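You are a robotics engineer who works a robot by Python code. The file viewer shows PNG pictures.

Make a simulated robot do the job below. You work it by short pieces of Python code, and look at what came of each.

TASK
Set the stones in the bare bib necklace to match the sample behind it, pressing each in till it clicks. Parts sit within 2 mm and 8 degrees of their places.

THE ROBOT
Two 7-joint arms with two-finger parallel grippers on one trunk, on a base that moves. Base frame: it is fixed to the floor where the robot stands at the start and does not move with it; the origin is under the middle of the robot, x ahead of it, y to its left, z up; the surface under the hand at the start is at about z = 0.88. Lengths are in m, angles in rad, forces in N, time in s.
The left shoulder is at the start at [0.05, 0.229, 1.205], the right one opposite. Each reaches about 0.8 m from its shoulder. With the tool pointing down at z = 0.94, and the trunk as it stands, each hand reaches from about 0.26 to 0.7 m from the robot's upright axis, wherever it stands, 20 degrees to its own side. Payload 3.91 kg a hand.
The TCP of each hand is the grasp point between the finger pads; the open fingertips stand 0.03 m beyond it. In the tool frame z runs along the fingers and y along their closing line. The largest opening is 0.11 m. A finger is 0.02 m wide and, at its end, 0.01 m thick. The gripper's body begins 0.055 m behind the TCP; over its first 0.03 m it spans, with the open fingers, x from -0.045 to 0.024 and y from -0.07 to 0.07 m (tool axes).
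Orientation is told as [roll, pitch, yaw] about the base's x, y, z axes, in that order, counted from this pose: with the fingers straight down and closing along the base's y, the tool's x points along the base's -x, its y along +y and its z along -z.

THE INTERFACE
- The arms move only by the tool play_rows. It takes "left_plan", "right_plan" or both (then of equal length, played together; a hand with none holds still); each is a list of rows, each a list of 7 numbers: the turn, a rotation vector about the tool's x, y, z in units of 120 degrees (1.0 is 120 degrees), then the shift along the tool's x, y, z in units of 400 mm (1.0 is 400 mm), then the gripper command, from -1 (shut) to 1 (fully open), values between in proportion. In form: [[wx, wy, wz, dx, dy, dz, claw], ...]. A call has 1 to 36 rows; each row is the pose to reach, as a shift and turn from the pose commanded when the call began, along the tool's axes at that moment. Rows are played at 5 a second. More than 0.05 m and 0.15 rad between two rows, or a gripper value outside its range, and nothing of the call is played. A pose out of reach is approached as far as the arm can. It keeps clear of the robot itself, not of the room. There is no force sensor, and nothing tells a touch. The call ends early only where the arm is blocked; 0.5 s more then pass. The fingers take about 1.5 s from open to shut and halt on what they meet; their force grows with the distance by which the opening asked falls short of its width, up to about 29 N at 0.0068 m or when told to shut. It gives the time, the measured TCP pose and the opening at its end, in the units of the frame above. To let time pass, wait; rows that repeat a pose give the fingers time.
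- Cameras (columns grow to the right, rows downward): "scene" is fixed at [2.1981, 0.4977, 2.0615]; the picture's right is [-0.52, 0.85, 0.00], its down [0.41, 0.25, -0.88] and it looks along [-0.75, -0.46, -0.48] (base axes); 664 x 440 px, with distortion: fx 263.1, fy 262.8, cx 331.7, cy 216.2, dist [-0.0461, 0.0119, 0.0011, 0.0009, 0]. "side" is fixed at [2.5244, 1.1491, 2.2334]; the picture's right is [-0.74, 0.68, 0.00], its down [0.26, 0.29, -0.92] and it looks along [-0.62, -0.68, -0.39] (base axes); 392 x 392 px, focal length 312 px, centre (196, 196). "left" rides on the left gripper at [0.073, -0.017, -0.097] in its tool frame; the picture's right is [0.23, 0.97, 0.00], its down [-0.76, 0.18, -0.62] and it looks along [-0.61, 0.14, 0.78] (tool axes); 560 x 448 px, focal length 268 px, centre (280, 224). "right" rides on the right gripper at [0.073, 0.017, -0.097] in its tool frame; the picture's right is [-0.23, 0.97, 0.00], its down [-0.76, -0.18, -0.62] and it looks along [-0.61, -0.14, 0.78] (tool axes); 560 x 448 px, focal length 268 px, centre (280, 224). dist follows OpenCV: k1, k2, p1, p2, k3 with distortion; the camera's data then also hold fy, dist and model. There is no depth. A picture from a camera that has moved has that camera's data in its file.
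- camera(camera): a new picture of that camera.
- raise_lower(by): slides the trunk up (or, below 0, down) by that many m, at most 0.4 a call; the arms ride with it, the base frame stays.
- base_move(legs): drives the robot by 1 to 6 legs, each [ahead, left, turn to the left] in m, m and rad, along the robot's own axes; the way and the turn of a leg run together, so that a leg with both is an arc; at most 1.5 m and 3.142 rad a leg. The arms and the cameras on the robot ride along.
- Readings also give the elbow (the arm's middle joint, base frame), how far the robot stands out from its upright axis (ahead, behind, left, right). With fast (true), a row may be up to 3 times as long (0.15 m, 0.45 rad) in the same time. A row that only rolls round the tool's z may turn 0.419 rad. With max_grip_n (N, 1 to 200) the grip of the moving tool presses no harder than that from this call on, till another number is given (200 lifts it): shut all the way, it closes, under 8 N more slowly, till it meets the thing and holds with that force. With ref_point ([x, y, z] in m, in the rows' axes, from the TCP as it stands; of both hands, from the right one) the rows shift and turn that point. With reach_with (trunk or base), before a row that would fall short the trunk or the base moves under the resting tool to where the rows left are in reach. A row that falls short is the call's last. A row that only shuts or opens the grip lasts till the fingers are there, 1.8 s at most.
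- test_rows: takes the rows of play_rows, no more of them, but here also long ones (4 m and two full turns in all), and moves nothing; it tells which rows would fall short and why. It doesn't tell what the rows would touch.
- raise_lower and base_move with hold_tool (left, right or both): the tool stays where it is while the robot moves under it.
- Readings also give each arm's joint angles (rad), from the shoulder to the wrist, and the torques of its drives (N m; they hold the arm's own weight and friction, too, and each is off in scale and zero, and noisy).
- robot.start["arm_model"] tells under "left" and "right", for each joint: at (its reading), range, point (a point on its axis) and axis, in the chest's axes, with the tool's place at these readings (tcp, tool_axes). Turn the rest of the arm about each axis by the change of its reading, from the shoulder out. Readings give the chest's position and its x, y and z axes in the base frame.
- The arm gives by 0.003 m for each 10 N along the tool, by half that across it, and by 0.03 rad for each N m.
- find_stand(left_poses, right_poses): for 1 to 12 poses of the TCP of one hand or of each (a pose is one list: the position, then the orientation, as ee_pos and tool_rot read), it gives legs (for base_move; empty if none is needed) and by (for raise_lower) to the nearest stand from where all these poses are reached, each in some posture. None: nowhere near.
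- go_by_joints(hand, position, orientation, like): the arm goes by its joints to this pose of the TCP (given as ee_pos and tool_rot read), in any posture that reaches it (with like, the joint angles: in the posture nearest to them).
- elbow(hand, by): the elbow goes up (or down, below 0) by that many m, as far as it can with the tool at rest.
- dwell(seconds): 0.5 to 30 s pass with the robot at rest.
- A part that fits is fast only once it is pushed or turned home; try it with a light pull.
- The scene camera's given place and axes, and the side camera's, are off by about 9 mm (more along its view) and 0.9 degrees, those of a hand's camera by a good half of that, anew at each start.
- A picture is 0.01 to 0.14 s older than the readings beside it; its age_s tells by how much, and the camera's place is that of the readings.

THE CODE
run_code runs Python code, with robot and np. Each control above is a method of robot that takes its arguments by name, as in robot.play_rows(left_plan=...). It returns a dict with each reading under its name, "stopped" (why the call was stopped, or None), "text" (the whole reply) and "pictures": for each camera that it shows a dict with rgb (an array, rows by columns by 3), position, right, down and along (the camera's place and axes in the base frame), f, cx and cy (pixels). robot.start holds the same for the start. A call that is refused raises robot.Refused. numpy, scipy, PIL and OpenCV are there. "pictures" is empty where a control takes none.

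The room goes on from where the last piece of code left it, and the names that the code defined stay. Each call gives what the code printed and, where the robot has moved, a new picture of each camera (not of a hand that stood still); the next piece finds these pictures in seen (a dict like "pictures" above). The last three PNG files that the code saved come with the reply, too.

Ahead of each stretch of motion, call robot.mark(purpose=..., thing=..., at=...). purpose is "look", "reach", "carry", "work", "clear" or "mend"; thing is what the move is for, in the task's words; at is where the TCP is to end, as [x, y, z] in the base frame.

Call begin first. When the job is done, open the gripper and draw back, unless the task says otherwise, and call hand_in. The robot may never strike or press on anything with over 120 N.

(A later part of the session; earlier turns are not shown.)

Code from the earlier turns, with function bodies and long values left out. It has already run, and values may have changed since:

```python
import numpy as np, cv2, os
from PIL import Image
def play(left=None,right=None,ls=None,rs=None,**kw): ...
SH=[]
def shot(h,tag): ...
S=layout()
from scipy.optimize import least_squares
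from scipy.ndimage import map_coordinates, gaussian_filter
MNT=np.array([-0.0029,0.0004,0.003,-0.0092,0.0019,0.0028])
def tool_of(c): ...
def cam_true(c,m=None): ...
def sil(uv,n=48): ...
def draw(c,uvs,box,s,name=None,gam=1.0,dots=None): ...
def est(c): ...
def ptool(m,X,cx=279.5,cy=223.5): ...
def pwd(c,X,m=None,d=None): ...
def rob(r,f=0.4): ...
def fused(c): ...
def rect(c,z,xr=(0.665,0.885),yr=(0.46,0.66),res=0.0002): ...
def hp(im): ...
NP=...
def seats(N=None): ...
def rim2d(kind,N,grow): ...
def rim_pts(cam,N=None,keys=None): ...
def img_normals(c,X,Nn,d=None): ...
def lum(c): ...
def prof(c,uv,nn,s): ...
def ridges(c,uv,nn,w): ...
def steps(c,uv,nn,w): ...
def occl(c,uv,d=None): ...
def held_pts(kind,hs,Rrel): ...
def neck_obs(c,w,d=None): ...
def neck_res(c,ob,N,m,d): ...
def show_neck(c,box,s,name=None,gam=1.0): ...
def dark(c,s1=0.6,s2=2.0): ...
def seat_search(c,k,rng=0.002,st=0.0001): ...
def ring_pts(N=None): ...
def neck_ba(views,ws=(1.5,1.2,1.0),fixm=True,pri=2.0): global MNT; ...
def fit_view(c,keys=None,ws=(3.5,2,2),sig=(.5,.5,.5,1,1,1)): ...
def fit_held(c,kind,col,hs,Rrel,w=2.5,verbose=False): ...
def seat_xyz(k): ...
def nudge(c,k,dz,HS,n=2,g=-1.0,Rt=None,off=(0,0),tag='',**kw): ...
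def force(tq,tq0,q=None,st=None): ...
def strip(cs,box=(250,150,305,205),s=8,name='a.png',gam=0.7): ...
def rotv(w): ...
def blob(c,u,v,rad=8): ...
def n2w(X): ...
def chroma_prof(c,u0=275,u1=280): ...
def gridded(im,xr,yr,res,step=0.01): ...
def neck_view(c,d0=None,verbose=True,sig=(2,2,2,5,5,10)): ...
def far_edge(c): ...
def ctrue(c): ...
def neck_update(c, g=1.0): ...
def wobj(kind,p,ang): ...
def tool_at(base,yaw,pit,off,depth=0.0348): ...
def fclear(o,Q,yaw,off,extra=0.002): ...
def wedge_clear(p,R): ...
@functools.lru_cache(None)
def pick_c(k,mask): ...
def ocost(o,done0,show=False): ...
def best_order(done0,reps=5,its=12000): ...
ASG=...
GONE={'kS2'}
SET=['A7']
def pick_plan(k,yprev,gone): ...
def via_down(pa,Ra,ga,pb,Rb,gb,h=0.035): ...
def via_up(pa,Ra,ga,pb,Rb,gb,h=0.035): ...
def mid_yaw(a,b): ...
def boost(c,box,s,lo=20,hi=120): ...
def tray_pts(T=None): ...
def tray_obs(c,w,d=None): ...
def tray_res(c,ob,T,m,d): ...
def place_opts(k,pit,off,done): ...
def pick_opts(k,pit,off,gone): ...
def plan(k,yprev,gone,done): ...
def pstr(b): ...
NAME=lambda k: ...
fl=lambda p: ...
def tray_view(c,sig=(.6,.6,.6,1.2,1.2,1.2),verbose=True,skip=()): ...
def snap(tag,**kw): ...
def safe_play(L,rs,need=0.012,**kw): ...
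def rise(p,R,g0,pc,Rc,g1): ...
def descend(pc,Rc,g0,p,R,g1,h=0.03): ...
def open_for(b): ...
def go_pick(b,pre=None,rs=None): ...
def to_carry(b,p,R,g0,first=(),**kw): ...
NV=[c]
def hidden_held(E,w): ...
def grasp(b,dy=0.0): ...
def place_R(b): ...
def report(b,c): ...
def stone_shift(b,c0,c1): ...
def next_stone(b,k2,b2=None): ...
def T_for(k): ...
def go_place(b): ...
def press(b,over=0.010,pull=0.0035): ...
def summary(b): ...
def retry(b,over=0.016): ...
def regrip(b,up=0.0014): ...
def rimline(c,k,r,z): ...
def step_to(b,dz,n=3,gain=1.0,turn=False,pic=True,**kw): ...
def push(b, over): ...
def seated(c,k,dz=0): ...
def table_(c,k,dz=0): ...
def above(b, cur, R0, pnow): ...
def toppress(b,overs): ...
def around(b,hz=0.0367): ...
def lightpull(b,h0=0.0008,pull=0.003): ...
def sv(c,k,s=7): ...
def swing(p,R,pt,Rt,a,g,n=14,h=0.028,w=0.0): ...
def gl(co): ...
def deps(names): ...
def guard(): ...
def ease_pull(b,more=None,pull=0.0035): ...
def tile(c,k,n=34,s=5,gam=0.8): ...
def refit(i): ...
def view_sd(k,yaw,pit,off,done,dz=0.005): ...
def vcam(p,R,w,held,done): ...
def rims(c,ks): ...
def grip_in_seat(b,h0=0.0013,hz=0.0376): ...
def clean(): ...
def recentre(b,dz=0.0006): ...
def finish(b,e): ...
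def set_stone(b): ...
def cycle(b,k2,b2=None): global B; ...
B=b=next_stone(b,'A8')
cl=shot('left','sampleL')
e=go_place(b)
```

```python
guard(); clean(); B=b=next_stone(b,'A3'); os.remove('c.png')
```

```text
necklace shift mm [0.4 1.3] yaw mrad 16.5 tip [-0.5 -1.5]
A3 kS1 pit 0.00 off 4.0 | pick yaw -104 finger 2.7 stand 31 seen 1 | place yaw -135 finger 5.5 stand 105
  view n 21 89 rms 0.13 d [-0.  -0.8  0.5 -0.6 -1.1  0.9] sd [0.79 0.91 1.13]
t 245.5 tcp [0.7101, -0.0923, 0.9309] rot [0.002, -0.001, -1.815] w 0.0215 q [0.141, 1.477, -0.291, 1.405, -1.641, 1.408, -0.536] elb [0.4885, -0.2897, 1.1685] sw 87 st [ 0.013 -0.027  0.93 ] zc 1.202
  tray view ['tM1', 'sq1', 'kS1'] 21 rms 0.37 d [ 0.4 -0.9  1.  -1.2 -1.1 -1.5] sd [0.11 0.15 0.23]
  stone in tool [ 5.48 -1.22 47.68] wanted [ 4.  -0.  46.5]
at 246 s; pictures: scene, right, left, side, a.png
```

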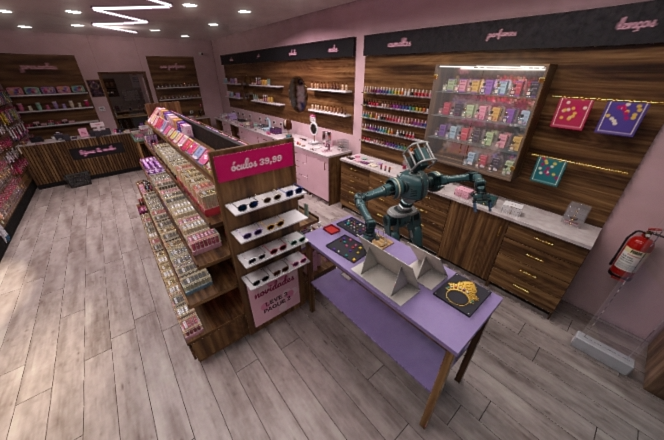

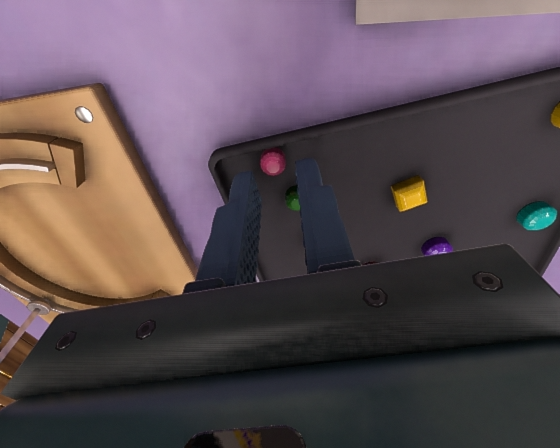

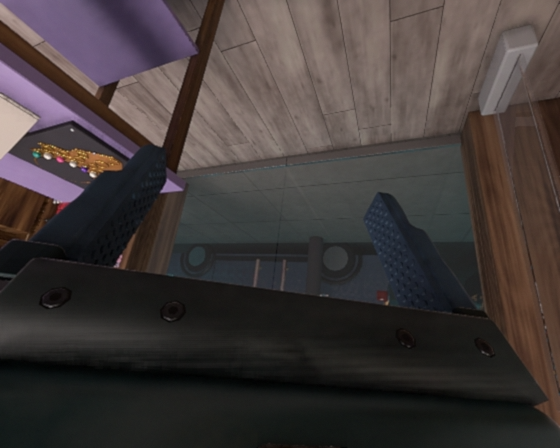

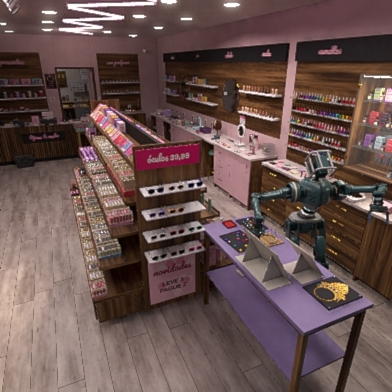

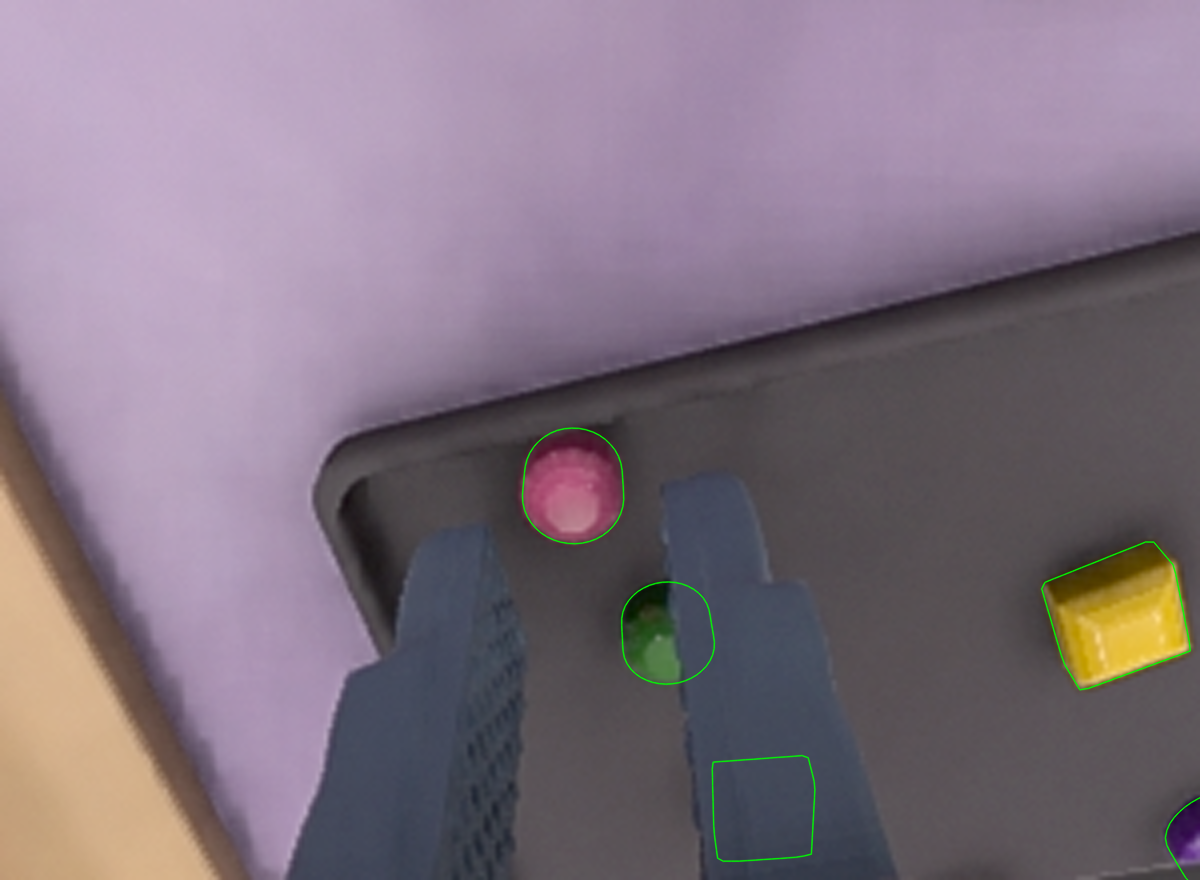

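```python
DEPTH=0.0352; clean(); grasp(b); set_stone(b)
```

```text
local [-0.16  0.05]
  tray view ['sq1'] 17 rms 0.38 d [ 0.5 -0.4  1.4 -0.5 -0.5 -0.3] sd [0.16 0.27 0.37]
  width 0.0126 by map [ 3.89  1.68 36.54]
  by outline [ 3.71 -0.2  36.54] 26
t 255.2 tcp [0.8142, 0.6155, 0.94] rot [0.0, 0.004, -2.354] w 0.0126 q [-0.766, 2.002, 0.234, 1.607, -1.234, 1.004, 0.312] elb [0.6813, 0.3965, 1.2863] sw 54 st [0.176 0.565 0.944] zc 1.2031
  view n 223 125 rms 0.23 d [ 0.9 -1.  -0.4 -0.1  0.2  2.4] sd [0.11 0.07 0.12]
  stone-seat [1.3  0.32 8.19] tilt mrad [-4.  7.] 
  view n 214 124 rms 0.24 d [ 0.  -1.3 -1.1 -0.8  2.7  1.7] sd [0.1  0.07 0.12]
  stone-seat [ 0.41 -0.69  3.29] tilt mrad [-3.  7.] 
  force [-0. -0. -0.]
  view n 207 118 rms 0.26 d [ 0.5 -0.1  0.7 -0.5  1.1  0. ] sd [0.1  0.06 0.12]
  stone-seat [-0.3  -0.38 -0.01] tilt mrad [-3.  7.] 
  force [ 0.9 -0.1  0.5]
  stone-seat [-0.26 -0.33 -0.05] tilt mrad [-8.  7.] 
  peak: sank 0.03 slip px 0.0 (0.99) force [ 0.3 -5.6 19.2] w 0.0126 d [ 0.7 -1.2 -0.2 -1.6  0.7  0.6]
  stone-seat [-0.26 -0.33 -0.07] tilt mrad [-5.  9.] 
  slip px 0.0 (0.99) force [ 3.1 -0.5 -0.6] still over 1.3
  stone-seat [-0.45 -0.39 -0.01] tilt mrad [11. 23.] 
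  PULL: stone rose against necklace 0.07 mm; slip px 0.0 (0.97) necklace tilt [-18.  15.   5.] force [ 2.6 -1.6 -2.4] w 0.0136
  holds
at 260 s; pictures: scene, right, left, side, s.png
```

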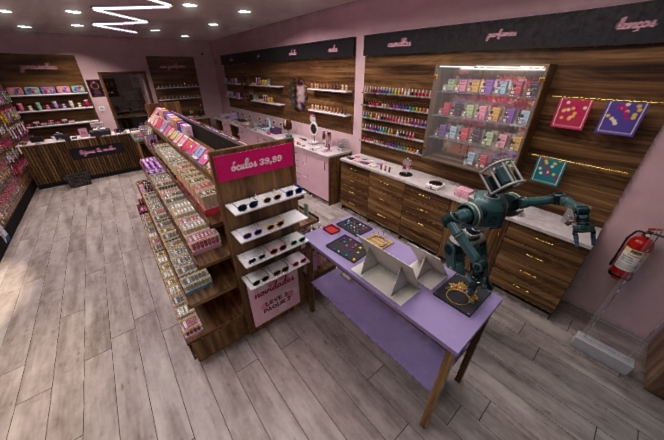

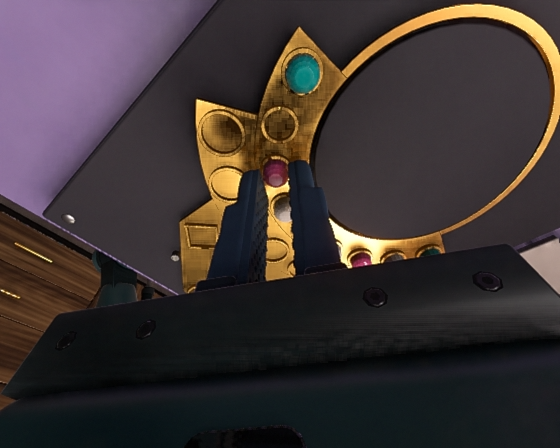

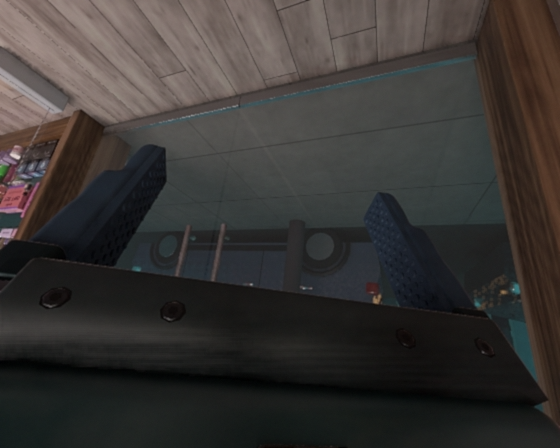

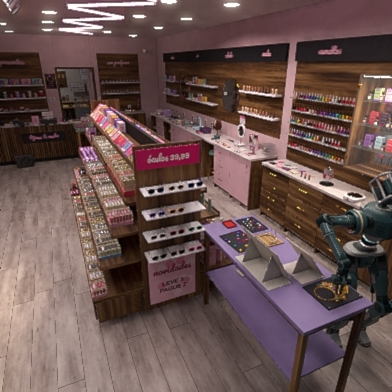

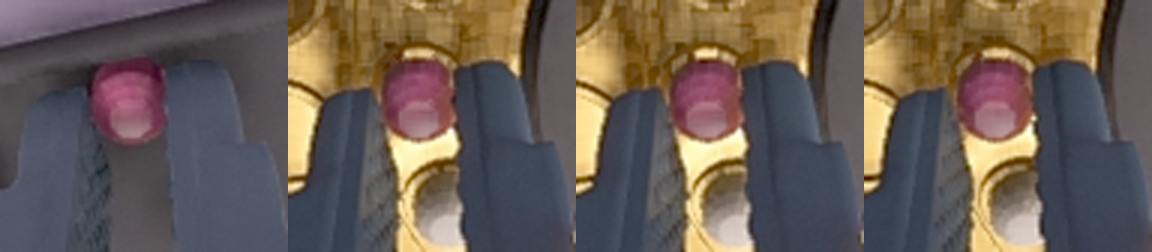

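```python
b=cycle(b,'A2')
```

```text
necklace shift mm [0.2 1.7] yaw mrad 16.4 tip [-0.7 -1. ]
A2 wS1 pit 0.00 off 2.5 | pick yaw -194 finger 8.2 stand 120 seen 3 | place yaw -153 finger 6.8 stand 115
  view n 74 0 rms 0.24 d [-0.  -1.7  0.2 -2.3  0.2  7.6] sd [0.97 1.   1.26]
t 270.4 tcp [0.8306, -0.275, 0.9304] rot [-0.002, 0.001, 2.901] w 0.0236 q [0.302, 1.684, -0.799, 1.103, -1.23, 1.185, 0.607] elb [0.5632, -0.3585, 1.2286] sw 62 st [ 0.087 -0.095  0.961] zc 1.2036
  tray view ['yM', 'tM1', 'wS1', 'pM1'] 44 rms 0.32 d [-0.5 -1.3  0.7 -0.  -0.   0.3] sd [0.1  0.1  0.13]
  stone in tool [ 3.36 -2.27 46.44] wanted [ 2.5  0.  46.5]
  local [0.02 0.06]
  tray view ['yM', 'tM1', 'pM1'] 36 rms 0.38 d [-1.6 -0.6  1.2 -0.1  0.2 -0.3] sd [0.1  0.11 0.12]
  width 0.0125 by map [ 2.98 -0.49 36.42]
  by outline [ 2.99 -0.2  36.42] 26
t 281.4 tcp [0.8333, 0.6291, 0.9399] rot [0.0, 0.001, -2.673] w 0.0124 q [-0.937, 2.11, 0.344, 1.443, -1.107, 0.995, 0.534] elb [0.6787, 0.422, 1.2852] sw 49 st [0.17  0.561 0.927] zc 1.2034
  view n 48 131 rms 0.20 d [ 1.7 -0.9  0.4 -1.4  3.2  5.9] sd [0.19 0.12 0.23]
  stone-seat [-0.84  1.41  8.26] tilt mrad [3. 1.] 
  view n 37 126 rms 0.16 d [ 1.8  0.1 -0.2 -0.1  2.4  9.8] sd [0.2  0.12 0.21]
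  stone-seat [ 0.49 -0.37  3.84] tilt mrad [5. 3.] 
  force [-0. -0. -0.]
  view n 16 121 rms 0.19 d [ 1.3  0.5 -0.6  0.4  3.1 -7. ] sd [0.24 0.14 0.24]
  stone-seat [1.71 0.85 1.36] tilt mrad [2. 1.] 
  force [-0.6 -2.6  5.8]
  NOT IN THE SEAT
at 284 s; pictures: scene, right, left, side, s.png
```

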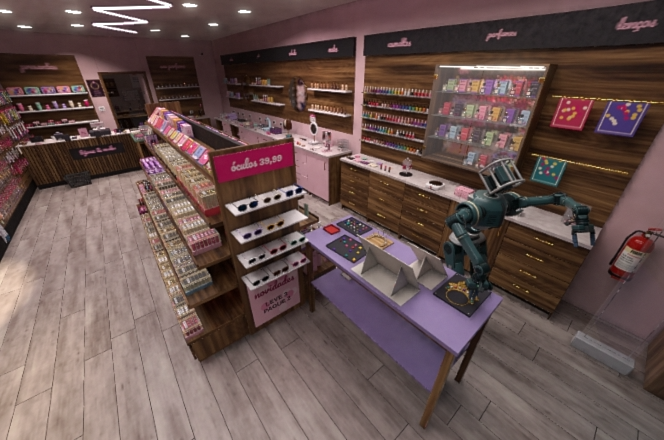

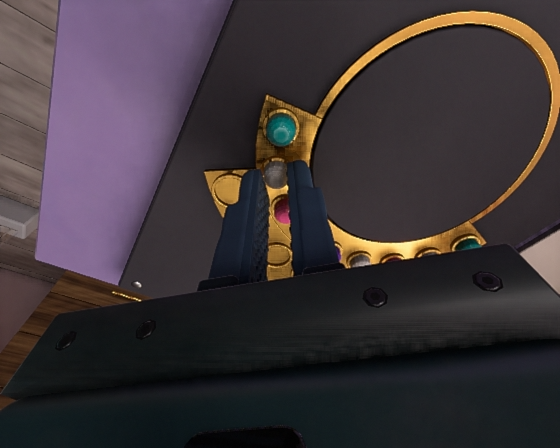

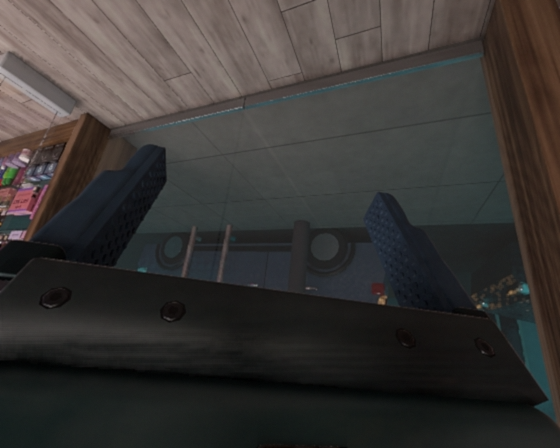

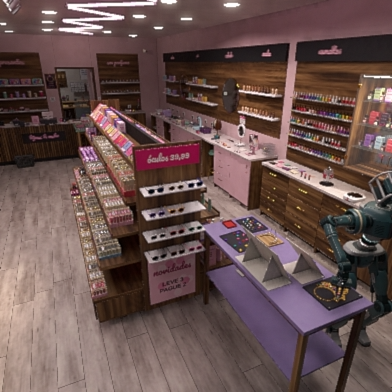

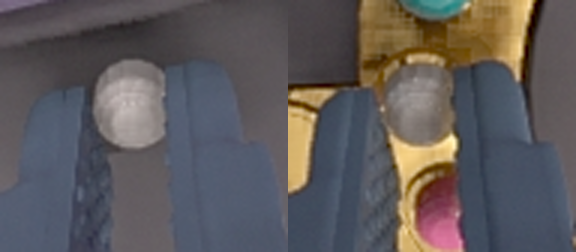

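```python
def nk(q,z):
    c_,s_=np.cos(NP['yaw']),np.sin(NP['yaw']); q=np.asarray(q,float)
    return np.stack([NP['cx']+c_*q[...,0]-s_*q[...,1],NP['cy']+s_*q[...,0]+c_*q[...,1],np.broadcast_to(z,q.shape[:-1])],-1)
def nrect(c,z,xr=(0,0.2),yr=(-0.11,0.11),res=0.0004):
    G=np.stack(np.meshgrid(np.arange(*xr,res),np.arange(*yr,res),indexing='ij'),-1); X=nk(G,z); uv=pwd(c,X)
    im=cv2.remap(c['rgb'],uv[...,0].astype(np.float32),uv[...,1].astype(np.float32),cv2.INTER_CUBIC); im[(X-c['position'])@c['along']<0.03]=0; return im
ids=[i for i,c in enumerate(SH) if c['tag'] in('hover','N') and c['h']=='right' and tool_of(c)[0][1]>0.4]; print([(i,SH[i]['tag']) for i in ids])
GV={i:refit(i) for i in(60,115,79,37)}
ims=[nrect(c,NP['zr']) for c in GV.values()]
for im in ims:
    for x_ in range(0,500,25): im[x_,::5]=(0,255,255) if x_%125 else (255,0,0)
    for y_ in range(0,550,25): im[::5,y_]=(0,255,255) if (y_-275)%125 else (255,0,0)
clean(); Image.fromarray(np.vstack([np.hstack(ims[:2]),np.hstack(ims[2:])])).save('a.png')
```

```text
[(36, 'N'), (37, 'hover'), (48, 'N'), (49, 'hover'), (59, 'N'), (60, 'hover'), (64, 'hover'), (78, 'N'), (79, 'hover'), (96, 'hover'), (108, 'hover'), (115, 'hover'), (131, 'N'), (132, 'hover'), (145, 'N'), (146, 'hover'), (158, 'N'), (159, 'hover'), (171, 'N'), (172, 'hover')]
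at 284 s; pictures: a.png
```

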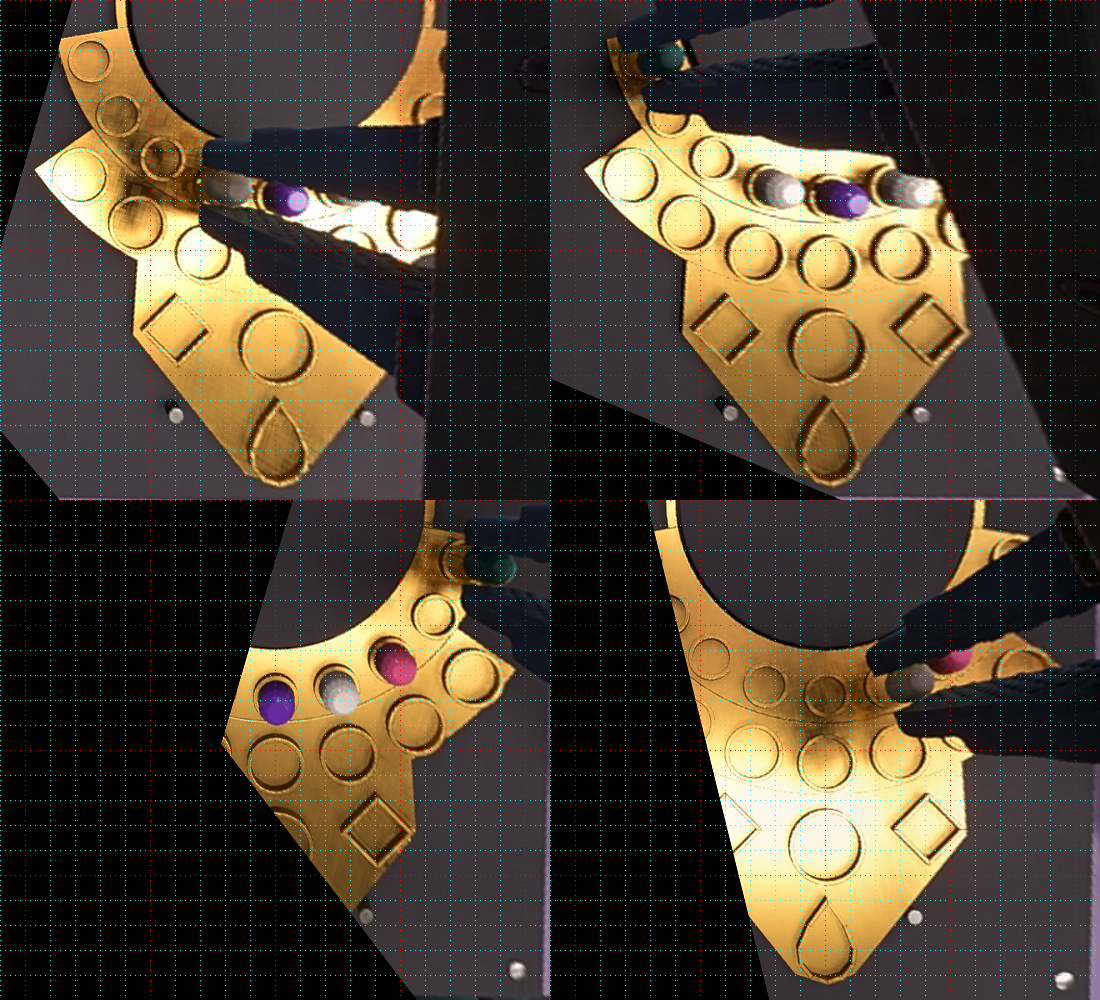

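```python
ring_pts0=ring_pts
NP.update(aA=np.radians(80),RA=0.088,aB=np.radians(55),RB=0.1175,y1=0.0555,y2=0.057,x2=0.132,x3=0.189,zo=NP['zr'])
def out2d(N):
    Q=[];Nn=[]
    def ray(a,r0,r1,n): 
        r=np.linspace(r0,r1,n); Q.append(np.c_[r*np.cos(a),r*np.sin(a)]); Nn.append(np.tile([-np.sin(a),np.cos(a)],(n,1)))
    def arc(R_,a0,a1,n):
        t=np.radians(np.linspace(a0,a1,n)); u=np.c_[np.cos(t),np.sin(t)]; Q.append(u*R_); Nn.append(u)
    def line(a,b_,n):
        a=np.array(a);b_=np.array(b_); f=np.linspace(0.1,0.9,n)[:,None]; Q.append(a*(1-f)+b_*f); t=(b_-a)/np.linalg.norm(b_-a); Nn.append(np.tile([-t[1],t[0]],(n,1)))
    ray(N['aA'],0.067,0.086,10); arc(N['RA'],57.5,78,12); ray(N['aB'],0.091,0.115,12); arc(N['RB'],30.5,53.5,16)
    line([0.104,N['y1']],[0.132,N['y2']],10); line([N['x2'],0.057],[N['x3'],0.012],22)
    Q=np.vstack(Q); Nn=np.vstack(Nn); return np.vstack([Q,Q*[1,-1]]),np.vstack([Nn,Nn*[1,-1]])
def ring_pts(N=None):
    N=N or NP; X,n=ring_pts0(N); q,m=out2d(N); c_,s_=np.cos(N['yaw']),np.sin(N['yaw']); W=np.array([[c_,s_],[-s_,c_]])
    return np.vstack([X,np.c_[q@W+[N['cx'],N['cy']],np.full(len(q),N['zo'])]]),np.vstack([n,np.c_[m@W,np.zeros(len(q))]])
_rp=ring_pts; ring_pts=ring_pts0
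GV={i:refit(i) for i in(37,49,60,79,108,115,132,146,159,9,20,29)}; ring_pts=_rp
keys_=['aA','RA','aB','RB','y1','y2','x2','x3','zo']; sc_=np.array([0.01,1e-3,0.01,1e-3,1e-3,1e-3,1e-3,1e-3,1e-3]); sig_=np.array([2,2,2,5,5,10.])
for w_ in(4,2.5,1.5,1.0):
    OBS=[neck_obs(c,w_,c['d']) for c in GV.values()]; base_=np.array([NP[k_] for k_ in keys_])
    def f_(x):
        N=dict(NP); N.update(zip(keys_,base_+x[:9]*sc_)); D_=x[9:].reshape(-1,6)
        return np.concatenate([np.r_[rob(neck_res(c,ob,N,MNT,a*1e-3)/0.6),a/sig_] for c,ob,a in zip(GV.values(),OBS,D_)]+[x[:9]/3])
    r_=least_squares(f_,np.r_[np.zeros(9),np.concatenate([c['d']*1e3 for c in GV.values()])],max_nfev=6)
    NP.update(zip(keys_,base_+r_.x[:9]*sc_))
    for c,a in zip(GV.values(),r_.x[9:].reshape(-1,6)): c['d']=a*1e-3
    print(w_,{k_:round(float(NP[k_] if k_[0]!='a' else np.degrees(NP[k_])*1e-3)*1e3,2) for k_ in keys_},np.sqrt(np.mean(r_.fun**2))*0.6,[len(o_[2][0]) for o_ in OBS])
for i in(-3,-2,-1):
    c=SH[i]; neck_view(c,SH[-3]['d']); report(b,c)
show_neck(c,(170,60,400,250),5,'a.png',0.7);
```

```text
4 {'aA': 80.02, 'RA': 88.75, 'aB': 54.91, 'RB': 117.83, 'y1': 54.79, 'y2': 56.68, 'x2': 133.65, 'x3': 189.67, 'zo': 893.84} 0.22084902851882873 [181, 196, 213, 111, 98, 120, 108, 131, 210, 140, 145, 158]
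2.5 {'aA': 80.02, 'RA': 88.77, 'aB': 54.91, 'RB': 117.84, 'y1': 54.78, 'y2': 56.68, 'x2': 133.61, 'x3': 189.65, 'zo': 893.86} 0.21541437347332154 [181, 196, 215, 110, 95, 122, 106, 130, 215, 140, 146, 157]
1.5 {'aA': 80.02, 'RA': 88.77, 'aB': 54.91, 'RB': 117.84, 'y1': 54.78, 'y2': 56.67, 'x2': 133.63, 'x3': 189.64, 'zo': 893.86} 0.21436156999090944 [181, 196, 215, 108, 96, 122, 105, 130, 215, 140, 146, 158]
1.0 {'aA': 80.02, 'RA': 88.76, 'aB': 54.91, 'RB': 117.83, 'y1': 54.78, 'y2': 56.67, 'x2': 133.65, 'x3': 189.64, 'zo': 893.86} 0.2029131022790825 [181, 196, 214, 106, 90, 122, 104, 127, 215, 139, 146, 157]
  view n 50 177 rms 0.20 d [ 1.7 -0.9  0.3 -2.1  4.   6.7] sd [0.16 0.1  0.19]
  stone-seat [-0.85  1.37  8.16] tilt mrad [4. 2.] 
  view n 37 169 rms 0.16 d [ 1.8  0.1 -0.2 -0.2  3.3 10. ] sd [0.16 0.11 0.18]
  stone-seat [ 0.52 -0.41  3.81] tilt mrad [6. 3.] 
  view n 37 166 rms 0.18 d [-0.  -0.2 -0.9 -1.3  5.  13.9] sd [0.15 0.1  0.17]
  stone-seat [0.22 0.16 1.02] tilt mrad [4. 3.]
at 284 s; pictures: a.png
```

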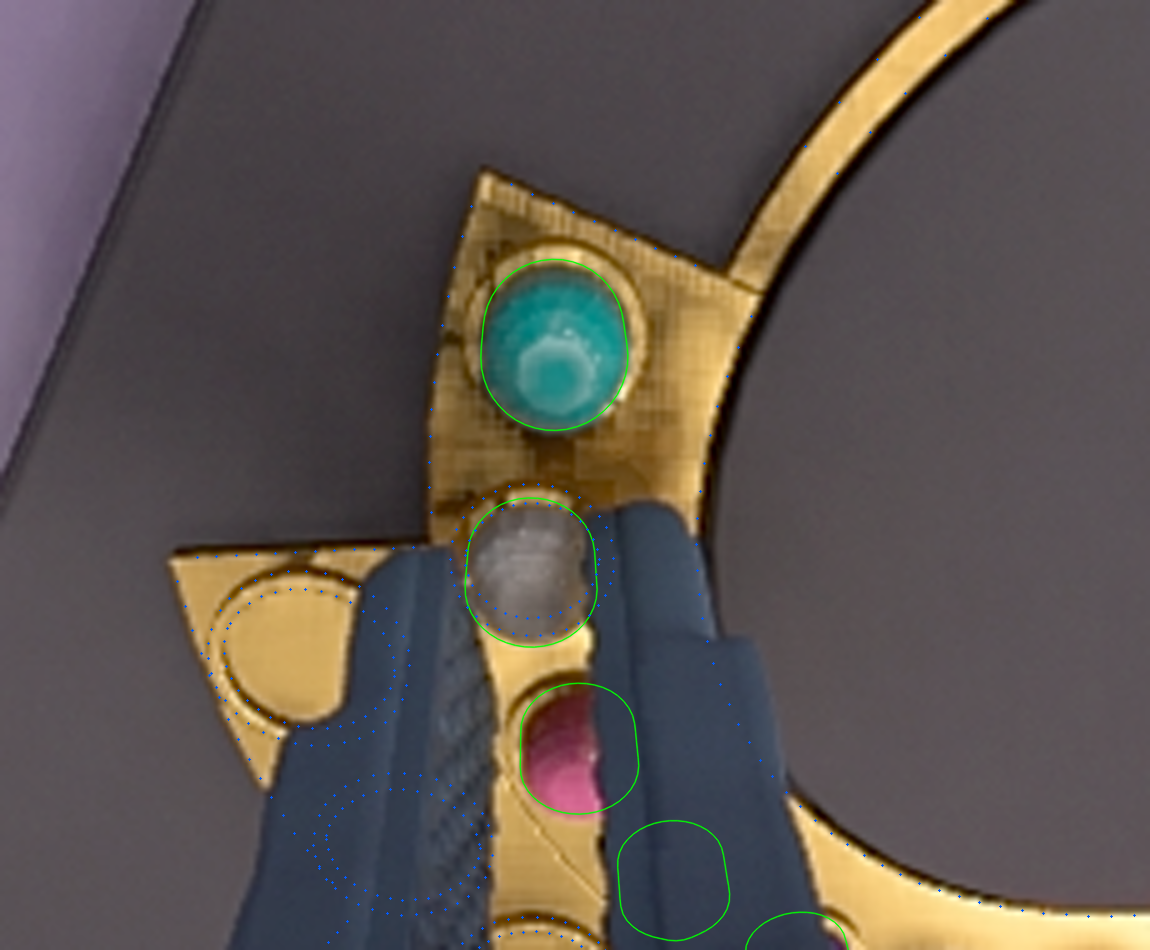

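```python
def neck_view(c,d0=None,verbose=True,sig=(2,2,2,5,5,10)):
    d00=np.zeros(6) if d0 is None else np.array(d0); sig=np.array(sig,float); starts=[(d00.copy(),(4.0,2.5,1.5,1.2,1.0))]
    cam=cam_true(c)['position']; X,_=rim_pts(cam,None,[k for k in S if k not in c.get('set',())])
    if len(X): X=X[~occl(c,pwd(c,X,None,d00),d00)&((X-cam)@c['along']>0.03)]
    if len(X)>60:
        Dk=np.clip(dark(c),-0.1,0.15); g=np.arange(-0.0024,0.00241,0.0002); best=(-9,None)
        for dz in(-0.0016,-0.0008,0,0.0008,0.0016):
            G=np.stack(np.meshgrid(g,g,[dz],indexing='ij'),-1).reshape(-1,3); uv=pwd(c,X[None,::2]-G[:,None],None,d00)
            sc=map_coordinates(Dk,[uv[...,1],uv[...,0]],order=1).mean(1); i=sc.argmax()
            if sc[i]>best[0]: best=(sc[i],G[i])
        starts.append((d00+np.r_[best[1],0,0,0],(2.5,1.5,1.2,1.0,1.0)))
    res=[]
    for j,(d,ws) in enumerate(starts):
        for w in ws:
            ob=neck_obs(c,w,d)
            if j==0 and w>2: ob=(ob[0],None,ob[2])
            r=least_squares(lambda a:np.r_[rob(neck_res(c,ob,NP,MNT,a*1e-3)/0.6),a/sig],d*1e3); d=r.x*1e-3
        res.append((np.exp(-r.fun[:-6]**2).sum(),d,r,ob))
    _,d,r,ob=max(res,key=lambda t:t[0]); c['d']=d; sd=np.sqrt(np.diag(np.linalg.inv(r.jac.T@r.jac)))
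    if verbose: print('  view n',0 if ob[1] is None else len(ob[1][1]),len(ob[2][0]),'rms %.2f'%(np.sqrt(np.mean(r.fun**2))*0.6),'d',(d*1e3).round(1),'sd',sd[:3].round(2),'starts differ %.2f'%(np.abs(res[0][1]-res[-1][1])[:3].max()*1e3))
    return est(c)
guard(); neck_view(b['c'],SH[-2]['d']); e=report(b,b['c']); b['zc']=0.0006-e[2]*1e-3
push(b,0.0085); ease_pull(b,None,0.003); summary(b)
```

```text
view n 37 166 rms 0.18 d [-0.  -0.2 -0.9 -1.2  5.1 13.9] sd [0.15 0.1  0.17] starts differ 0.00
  stone-seat [0.23 0.16 1.03] tilt mrad [4. 3.] 
  stone-seat [0.27 0.18 0.99] tilt mrad [-0.  1.] 
  peak: sank -0.06 slip px 0.1 (0.99) force [ 0.2 -3.4 17.4] w 0.0124 d [ 1.   1.1 -0.1 -0.4  4.8 13.6]
  stone-seat [0.26 0.17 0.96] tilt mrad [5. 3.] 
  slip px 0.1 (1.00) force [ 0.6 -0.1  3.1] still over 1.3
  stone-seat [0.22 0.07 0.95] tilt mrad [15.  8.] 
  PULL: stone rose against necklace 0.20 mm; slip px 0.2 (0.98) necklace tilt [-7. 10. -2.] force [ 0.9 -0.8 -0.3] w 0.0132
  holds
at 286 s; pictures: scene, side, s.png
```

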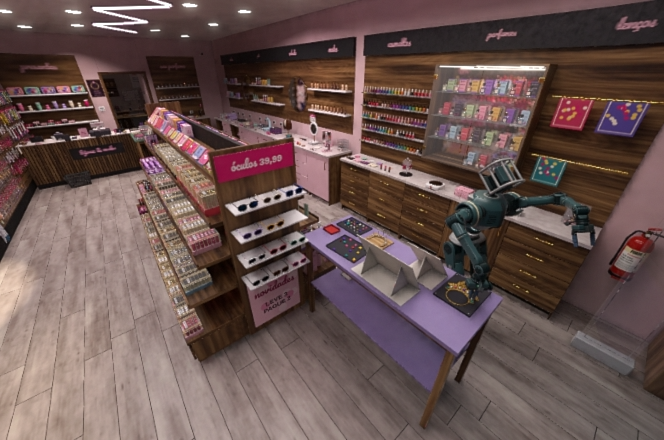

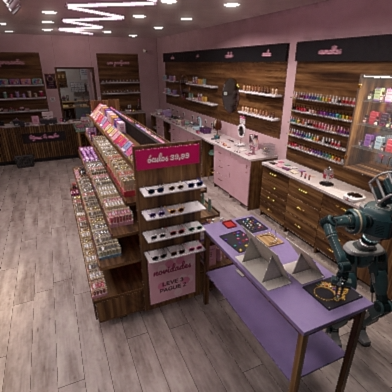

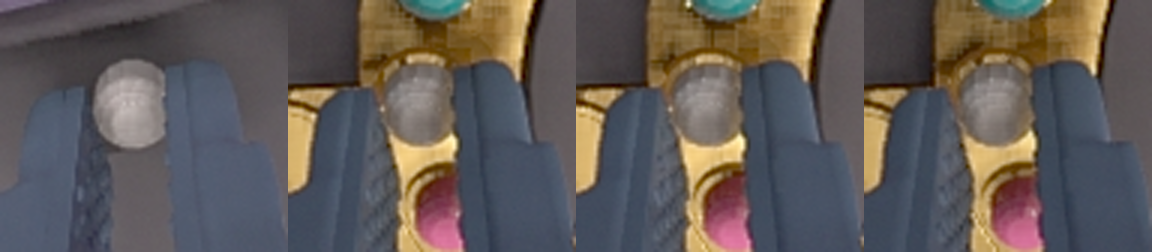

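```python
def hand_rose(b): s0,s1=b['strip'][-2:]; return ((tool_of(s1)[0]-tool_of(s0)[0])[2]+(s1['ee'][0]-s0['ee'][0])[2])*500
print('hand rose',hand_rose(b))
d0_=SET+['A2']
def best_place(k,done,pit=0,offs=(-0.004,-0.002,0,0.002,0.004)):
    out=[]
    for off in offs:
        A=place_opts(k,pit,off,done)
        if len(A):
            sc=np.minimum(A[:,2]*1e3/3,A[:,3]*1e3/15); a=A[sc.argmax()]; out.append((round(off*1e3),int(round(np.degrees(a[0]))),round(float(a[2])*1e3,1),round(float(a[3])*1e3)))
    return out
for kk,ex in(('B7',[]),('B7',['B6']),('B6',[]),('B6',['B7']),('B6',['B7','B5']),('B6',['B5']),('B5',['B6','B7']),('B5',['B4','B6','B7']),('C3',['B4','B5','B6','B7']),('C3',['B4','B5','B6','B7','C2'])):
    print(kk,ex,best_place(kk,d0_+ex))
for pit,off in((0,0),(0,0.002),(0,0.004),(0,0.005),(0,-0.004),(-0.07,0.004),(-0.14,0.0035),(-0.22,0.0045)):
    A=pick_opts('B4',pit,off,set(GONE)|{'tM1','pM1','kM1'}); A=A[np.argsort(A[:,1])][:3]
    print('yM',pit,off,[(int(np.degrees(a[0])),round(float(a[2])*1e3,1),round(float(a[3])*1e3)) for a in A])
```

```text
hand rose 1.0248237243943858
B7 [] [(-4, -159, 4.7, 1), (-2, -201, 4.0, 1), (0, -117, 1.7, 2), (2, -111, 1.6, 6), (4, -105, 1.6, 8)]
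B7 ['B6'] [(-4, -198, 3.4, 1), (-2, -201, 2.5, 1), (0, -207, 2.6, 1), (2, -111, 1.6, 6), (4, -105, 1.6, 8)]
B6 [] [(-4, -51, 3.4, 16), (-2, -216, 2.6, 14), (0, -216, 4.6, 15), (2, -216, 6.1, 16), (4, -216, 6.1, 17)]
B6 ['B7'] [(-4, -51, 3.4, 16), (-2, -216, 2.6, 14), (0, -216, 4.6, 15), (2, -216, 6.1, 16), (4, -216, 6.1, 17)]
B6 ['B7', 'B5'] [(-4, -54, 1.9, 19), (-2, -48, 2.2, 11), (0, -222, 2.3, 9), (2, -36, 2.1, 2)]
B6 ['B5'] [(-4, -54, 1.9, 19), (-2, -48, 2.2, 11), (0, -222, 2.3, 9), (2, -126, 2.4, 13), (4, -123, 3.3, 13)]
B5 ['B6', 'B7'] [(-4, -48, 7.7, 35), (-2, -48, 5.7, 33), (0, -48, 3.7, 31), (2, -225, 5.3, 34), (4, -225, 7.3, 35)]
B5 ['B4', 'B6', 'B7'] []
C3 ['B4', 'B5', 'B6', 'B7'] [(-4, -153, 5.6, 35), (-2, -153, 7.6, 35), (0, -153, 9.6, 35), (2, -153, 11.6, 35), (4, -153, 13.6, 35)]
C3 ['B4', 'B5', 'B6', 'B7', 'C2'] [(-4, -153, 3.0, 35), (-2, -153, 4.2, 35), (0, -153, 5.7, 35), (2, -153, 7.1, 35), (4, -153, 8.7, 35)]
yM 0 0 [(-283, 1.3, 4), (-103, 1.3, -5)]
yM 0 0.002 [(-283, 1.3, 2), (-276, 0.5, 2), (-111, 0.5, 1)]
yM 0 0.004 [(-126, 0.8, 7), (-118, 0.6, 6), (-133, 1.4, 2)]
yM 0 0.005 [(-126, 1.2, 8), (-118, 0.9, 6), (-133, 1.9, 3)]
yM 0 -0.004 [(-283, 1.3, 8), (-291, 0.8, 3), (-298, 0.6, 0)]
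yM -0.07 0.004 [(-276, 0.7, 12), (-283, 1.3, 9), (-133, 1.1, -6)]
yM -0.14 0.0035 [(-283, 1.3, 16), (-276, 0.5, 23), (-103, 1.3, -21)]
yM -0.22 0.0045 [(-283, 1.3, 23), (-276, 0.6, 29), (-103, 1.3, -35)]
at 286 s; pictures: none, as the robot has not moved
```

```python
OPT=[(0,-0.004),(0,-0.0025),(0,0),(0,0.0025),(0,0.004),(-0.1,0.001),(-0.1,0.004),(-0.14,-0.002),(-0.14,0.001),(-0.14,0.0035),(-0.18,0.002),(-0.18,0.0045),(-0.22,0.002),(-0.22,0.0045)]
g_=set(GONE); d_=SET+['A2']; y_=b['y']
for kk in ['B7','B6','B5','B4','B3','B2','B1','C3','C2','C1']:
    q=plan(kk,y_,g_,d_)
    if q is None: print(kk,None)
    else: print(pstr(q),view_sd(kk,q['y'],q['pit'],q['off'],d_)[0].round(2)); y_=q['y']
    g_.add(ASG[kk]); d_.append(kk)
for pit in(-0.1,-0.14,-0.18,-0.22): print(pit,best_place('B7',d0_,pit,(-0.002,0.001,0.003,0.0045)))
```

```text
B7 pM2 pit -0.22 off 4.5 | pick yaw -141 finger 17.5 stand 51 seen 5 | place yaw -117 finger 4.4 stand 20 [0.07 0.05 0.13]
B6 tM2 pit -0.14 off -2.0 | pick yaw -51 finger 12.1 stand 168 seen 5 | place yaw -42 finger 5.2 stand 20 [0.07 0.04 0.17]
B5 kM2 pit 0.00 off -4.0 | pick yaw -44 finger 12.2 stand 102 seen 6 | place yaw -48 finger 7.7 stand 35 [0.05 0.04 0.13]
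B4 yM pit -0.14 off -2.0 | pick yaw -284 finger 1.3 stand 22 seen 2 | place yaw -60 finger 5.5 stand 80 [0.04 0.04 0.08]
B3 kM1 pit 0.00 off -4.0 | pick yaw -66 finger 24.9 stand 123 seen 4 | place yaw -72 finger 5.6 stand 102 [0.05 0.05 0.1 ]
B2 tM1 pit 0.00 off -4.0 | pick yaw -36 finger 6.4 stand 44 seen 2 | place yaw -87 finger 5.3 stand 138 [0.07 0.07 0.15]
B1 pM1 pit 0.00 off -4.0 | pick yaw -14 finger 5.4 stand 162 seen 0 | place yaw -102 finger 4.4 stand 170 [0.13 0.11 0.27]
C3 sq2 pit 0.00 off 0.0 | pick yaw -112 finger 21.3 stand 51 seen 2 | place yaw -153 finger 9.6 stand 35 [0.06 0.08 0.14]
C2 big pit 0.00 off 0.0 | pick yaw -239 finger 7.2 stand 209 seen 3 | place yaw -225 finger 7.8 stand 68 [0.07 0.09 0.19]
C1 sq1 pit 0.00 off -4.0 | pick yaw -270 finger 38.5 stand 23 seen 2 | place yaw -63 finger 8.6 stand 115 [0.18 0.15 0.21]
-0.1 [(-2, -126, 2.0, 5), (1, -117, 1.9, 12), (3, -114, 2.8, 14), (4, -111, 3.2, 14)]
-0.14 [(-2, -126, 1.7, 9), (1, -120, 2.7, 13), (3, -117, 3.6, 14), (4, -114, 4.0, 15)]
-0.18 [(-2, -129, 2.4, 10), (1, -123, 3.4, 14), (3, -117, 3.3, 18), (4, -114, 3.6, 19)]
-0.22 [(-2, -132, 2.9, 11), (1, -123, 3.1, 18), (3, -120, 4.0, 19), (4, -117, 4.4, 20)]
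at 286 s; pictures: none, as the robot has not moved
```

```python
OPT=[(-0.16,0.004)]; guard(); clean(); B=b=next_stone(b,'B7'); os.remove('c.png')
grasp(b)
```

```text
necklace shift mm [-1.1  0.6] yaw mrad 7.5 tip [-1.5 -0.7]
B7 pM2 pit -0.16 off 4.0 | pick yaw -141 finger 17.8 stand 53 seen 5 | place yaw -114 finger 3.1 stand 17
  view n 66 65 rms 0.15 d [ 0.2  0.5 -1.2  0.4 -1.2  2.4] sd [0.95 0.96 0.66] starts differ 0.04
t 295.9 tcp [0.7841, -0.2035, 0.9288] rot [0.003, -0.16, -2.465] w 0.0286 q [0.265, 1.649, -0.677, 1.253, -1.384, 1.367, -0.127] elb [0.5555, -0.3113, 1.2168] sw 68 st [ 0.085 -0.043  0.936] zc 1.2044
  tray view ['tM1', 'pM1', 'sq1', 'pM2', 'gS', 'sq2'] 48 rms 0.34 d [-1.1  0.4  1.2  0.4 -0.5 -0.6] sd [0.07 0.07 0.09]
  stone in tool [ 6.07  0.65 45.74] wanted [ 6.07 -0.   46.33]
  local [-0.15  0.12]
  tray view ['tM1', 'pM1', 'sq1', 'gS', 'sq2'] 35 rms 0.32 d [ 0.1  0.4  0.5  0.  -0.5  0.2] sd [0.07 0.07 0.09]
  width 0.0176 by map [ 4.16  0.3  35.99]
  by outline [ 4.11 -0.2  36.  ] 33
at 297 s; pictures: scene, right, left, side, a.png, b.png
```

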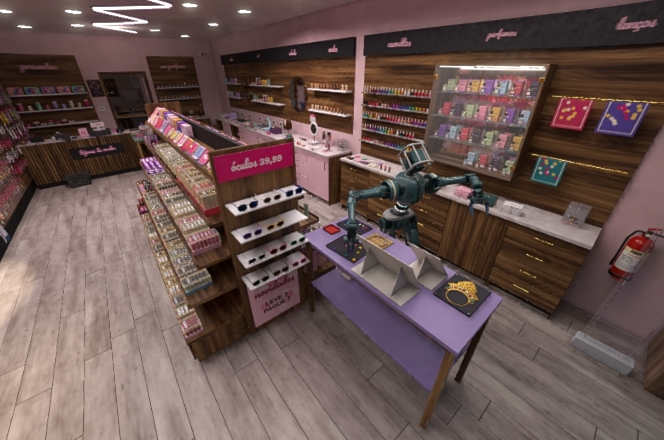

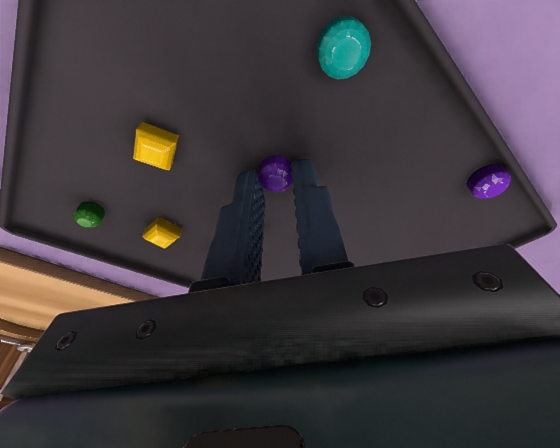

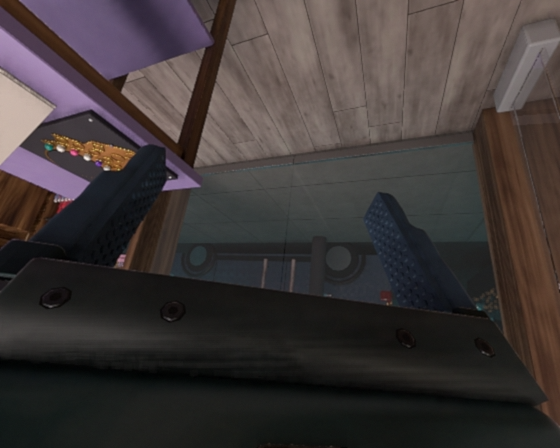

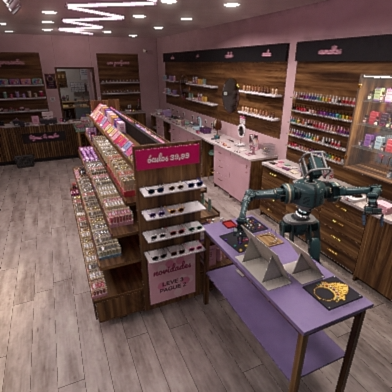

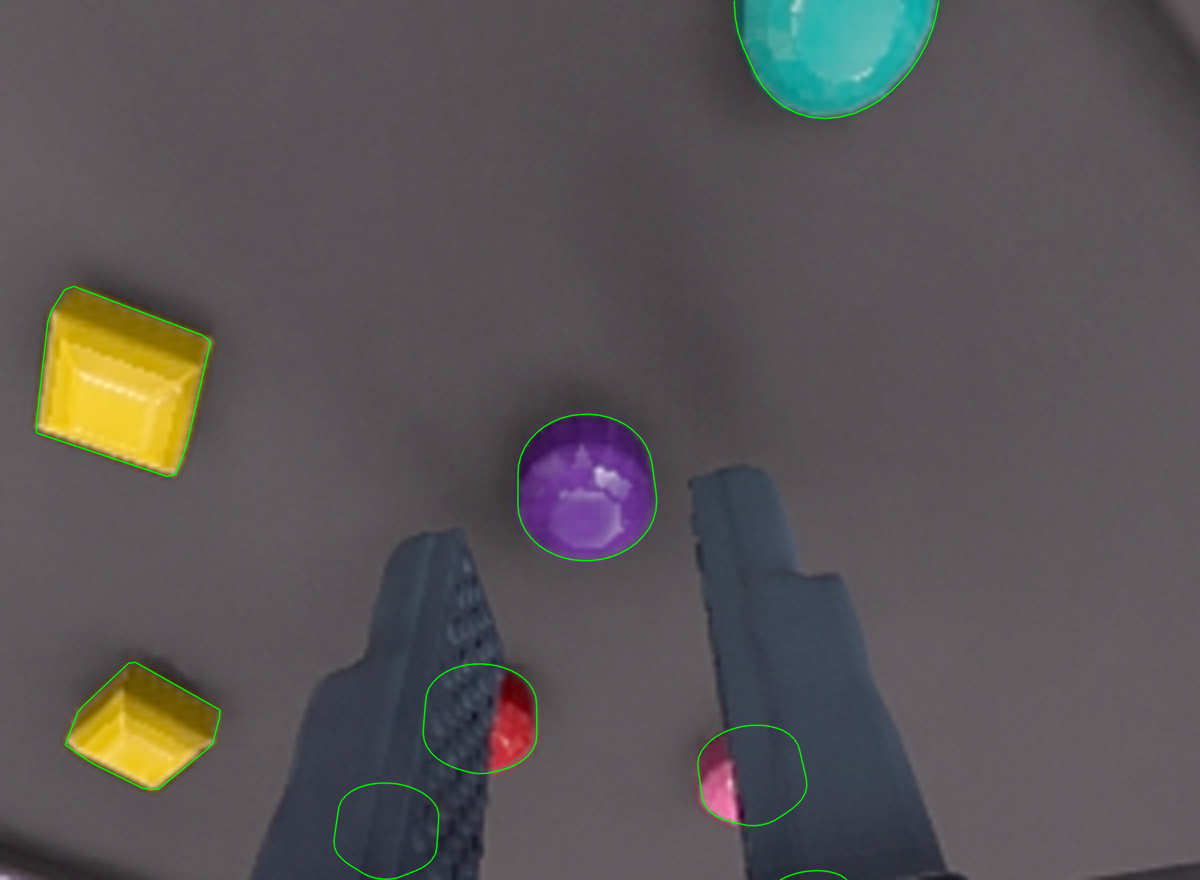

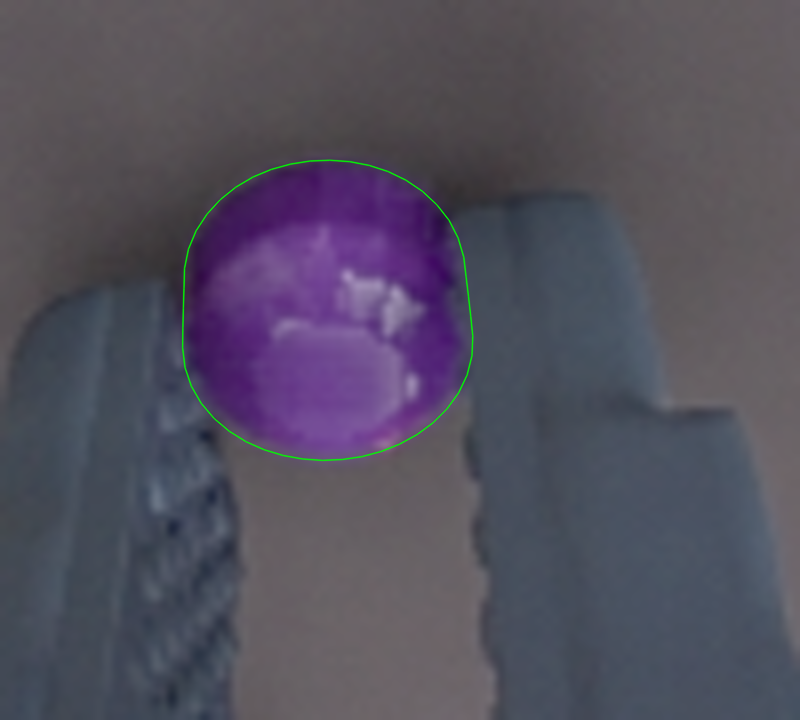

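```python
def dv(R,z): return np.r_[-min(z,0)*0.4*R[:2,2],z]
def push(b,over):
    k=b['k']; p,R=est(b['c']); zc=b['zc']; c0=b['c']; b['c0']=c0; b['p0']=(p,R)
    robot.mark(purpose='work',thing=NAME(k),at=fl(p)); e0=(p+R@b['HS']-seat_xyz(k))*1e3
    o=play(right=[(p+dv(R,-over*f),R,-1) for f in(0.45,0.85,1.0)],rs=(p+[0,0,zc],R)); b['over']=over
    c=snap('peak',held=b['held']); neck_view(c,c0['d'],verbose=False); e1=report(b,c); s1=stone_shift(b,c0,c); b['cp']=c
    print('  peak: sank %.2f'%(e0[2]-e1[2]-s1[0]/0.95),'slip px %.1f (%.2f)'%s1,'force',force(o['right_joint torques'],b['tq0']).round(1),'w',o['right_grip_width'])
def ease_pull(b,more=None,pull=0.0035):
    k=b['k']; p,R=b['p0']; c0=b['c0']; ov=b['over']; cur=p+dv(R,-ov); zl=min(-0.0008,(est(b['cp'])[0]-p)[2]-0.0005)
    zs=([-more,-more] if more else []); ov=more or ov; zs+=[-ov*0.5,zl]
    o=play(right=[(p+dv(R,z),R,-1) for z in zs],rs=(cur,R))
    c=snap('eased',held=b['held']); p1,R=neck_view(c,c0['d'],verbose=False); NV.append(c); e1=report(b,c); s1=stone_shift(b,c0,c)
    left=zl-(p1[2]-p[2]); b['ce']=c; b['e_in']=e1
    o=play(right=[(p1+[0,0,z],R,-1) for z in(0.0003,-left,-left+pull/2,-left+pull)],rs=(p1,R),max_grip_n=2)
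    c2_=snap('pull',held=b['held']); neck_view(c2_,c['d'],verbose=False,sig=(4,4,4,30,30,15)); e2=report(b,c2_); s2=stone_shift(b,c,c2_); b['c']=c2_
    rise_=e2[2]-e1[2]+s2[0]/0.95; dt=(c2_['d']-c['d'])[3:]*1e3; b['strip']=[c0,c,c2_]
    print('  PULL: hand rose %.1f, stone against necklace %.2f mm; slip px %.1f (%.2f)'%(hand_rose(b),rise_,*s2),'necklace tilt',dt.round(0),'w',o['right_grip_width'])
    b['ok']=abs(rise_)<0.6 and e1[2]+s1[0]/0.95<1.8; print('  holds' if b['ok'] else '  DOES NOT HOLD'); return b['ok']
def finish(b,e):
    rot=S[b['k']]['kind'] in('square','pear')
    if np.hypot(*e[:2])>1.2 or e[2]>9.5 or rot: e=step_to(b,0.0042,gain=0.85,turn=rot,pic=False)
    e=step_to(b,0.0006,gain=0.85,pic=False)
    if e[2]>=1.95 and np.hypot(*e[:2])>0.35: e=recentre(b)
    if e[2]<2.1 and np.hypot(*e[:2])<0.7: push(b,0.0085); ease_pull(b)
    else: b['ok']=False; print('  NOT IN THE SEAT')
    summary(b)
def summary(b):
    clean(); box=(228,136,332,228); cs=[b.get('cg')]+b.get('strip',[b['c']])
    ims=[draw(x,[],box,3,None,0.6) for x in cs if x is not None]+[cv2.resize(tile(b.get('ce',b['c']),b['k'],34,4,0.6),(276,276))]
    Image.fromarray(np.hstack(ims)).save('s.png')
guard(); set_stone(b)
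```

```text
t 305.9 tcp [0.7702, 0.501, 0.9424] rot [0.002, -0.159, -1.987] w 0.0172 q [0.229, 1.784, -0.656, 1.829, -1.477, 1.272, -0.061] elb [0.6351, 0.2987, 1.2609] sw 65 st [0.174 0.568 0.948] zc 1.2049
  view n 367 106 rms 0.22 d [-1.7  1.3 -0.  -3.3 -0.5  4.1] sd [0.08 0.11 0.12] starts differ 0.01
  stone-seat [-0.21 -0.65 11.03] tilt mrad [-6.  7.] 
  view n 344 100 rms 0.24 d [-0.7  1.9 -1.7 -5.4 -1.2  4.4] sd [0.08 0.1  0.12] starts differ 0.01
  stone-seat [0.04 0.22 4.29] tilt mrad [-6.  9.] 
  force [-0. -0. -0.]
  view n 335 93 rms 0.26 d [-1.3  1.  -0.8 -4.2 -1.   3.4] sd [0.08 0.1  0.12] starts differ 0.01
  stone-seat [-0.13 -0.1   1.1 ] tilt mrad [-7.  9.] 
  force [-0.1 -0.8  2.5]
  stone-seat [-0.16 -0.14  0.24] tilt mrad [-9. 10.] 
  peak: sank 0.86 slip px 0.0 (0.99) force [-1.1 -0.9 17.9] w 0.0172
  stone-seat [-0.18 -0.14  0.13] tilt mrad [-6.  7.] 
  stone-seat [-0.15 -0.04  0.49] tilt mrad [-1. -6.] 
  PULL: hand rose 1.9, stone against necklace 0.58 mm; slip px 0.2 (0.86) necklace tilt [15.  7.  3.] w 0.0183
  holds
at 311 s; pictures: scene, right, left, side, s.png
```

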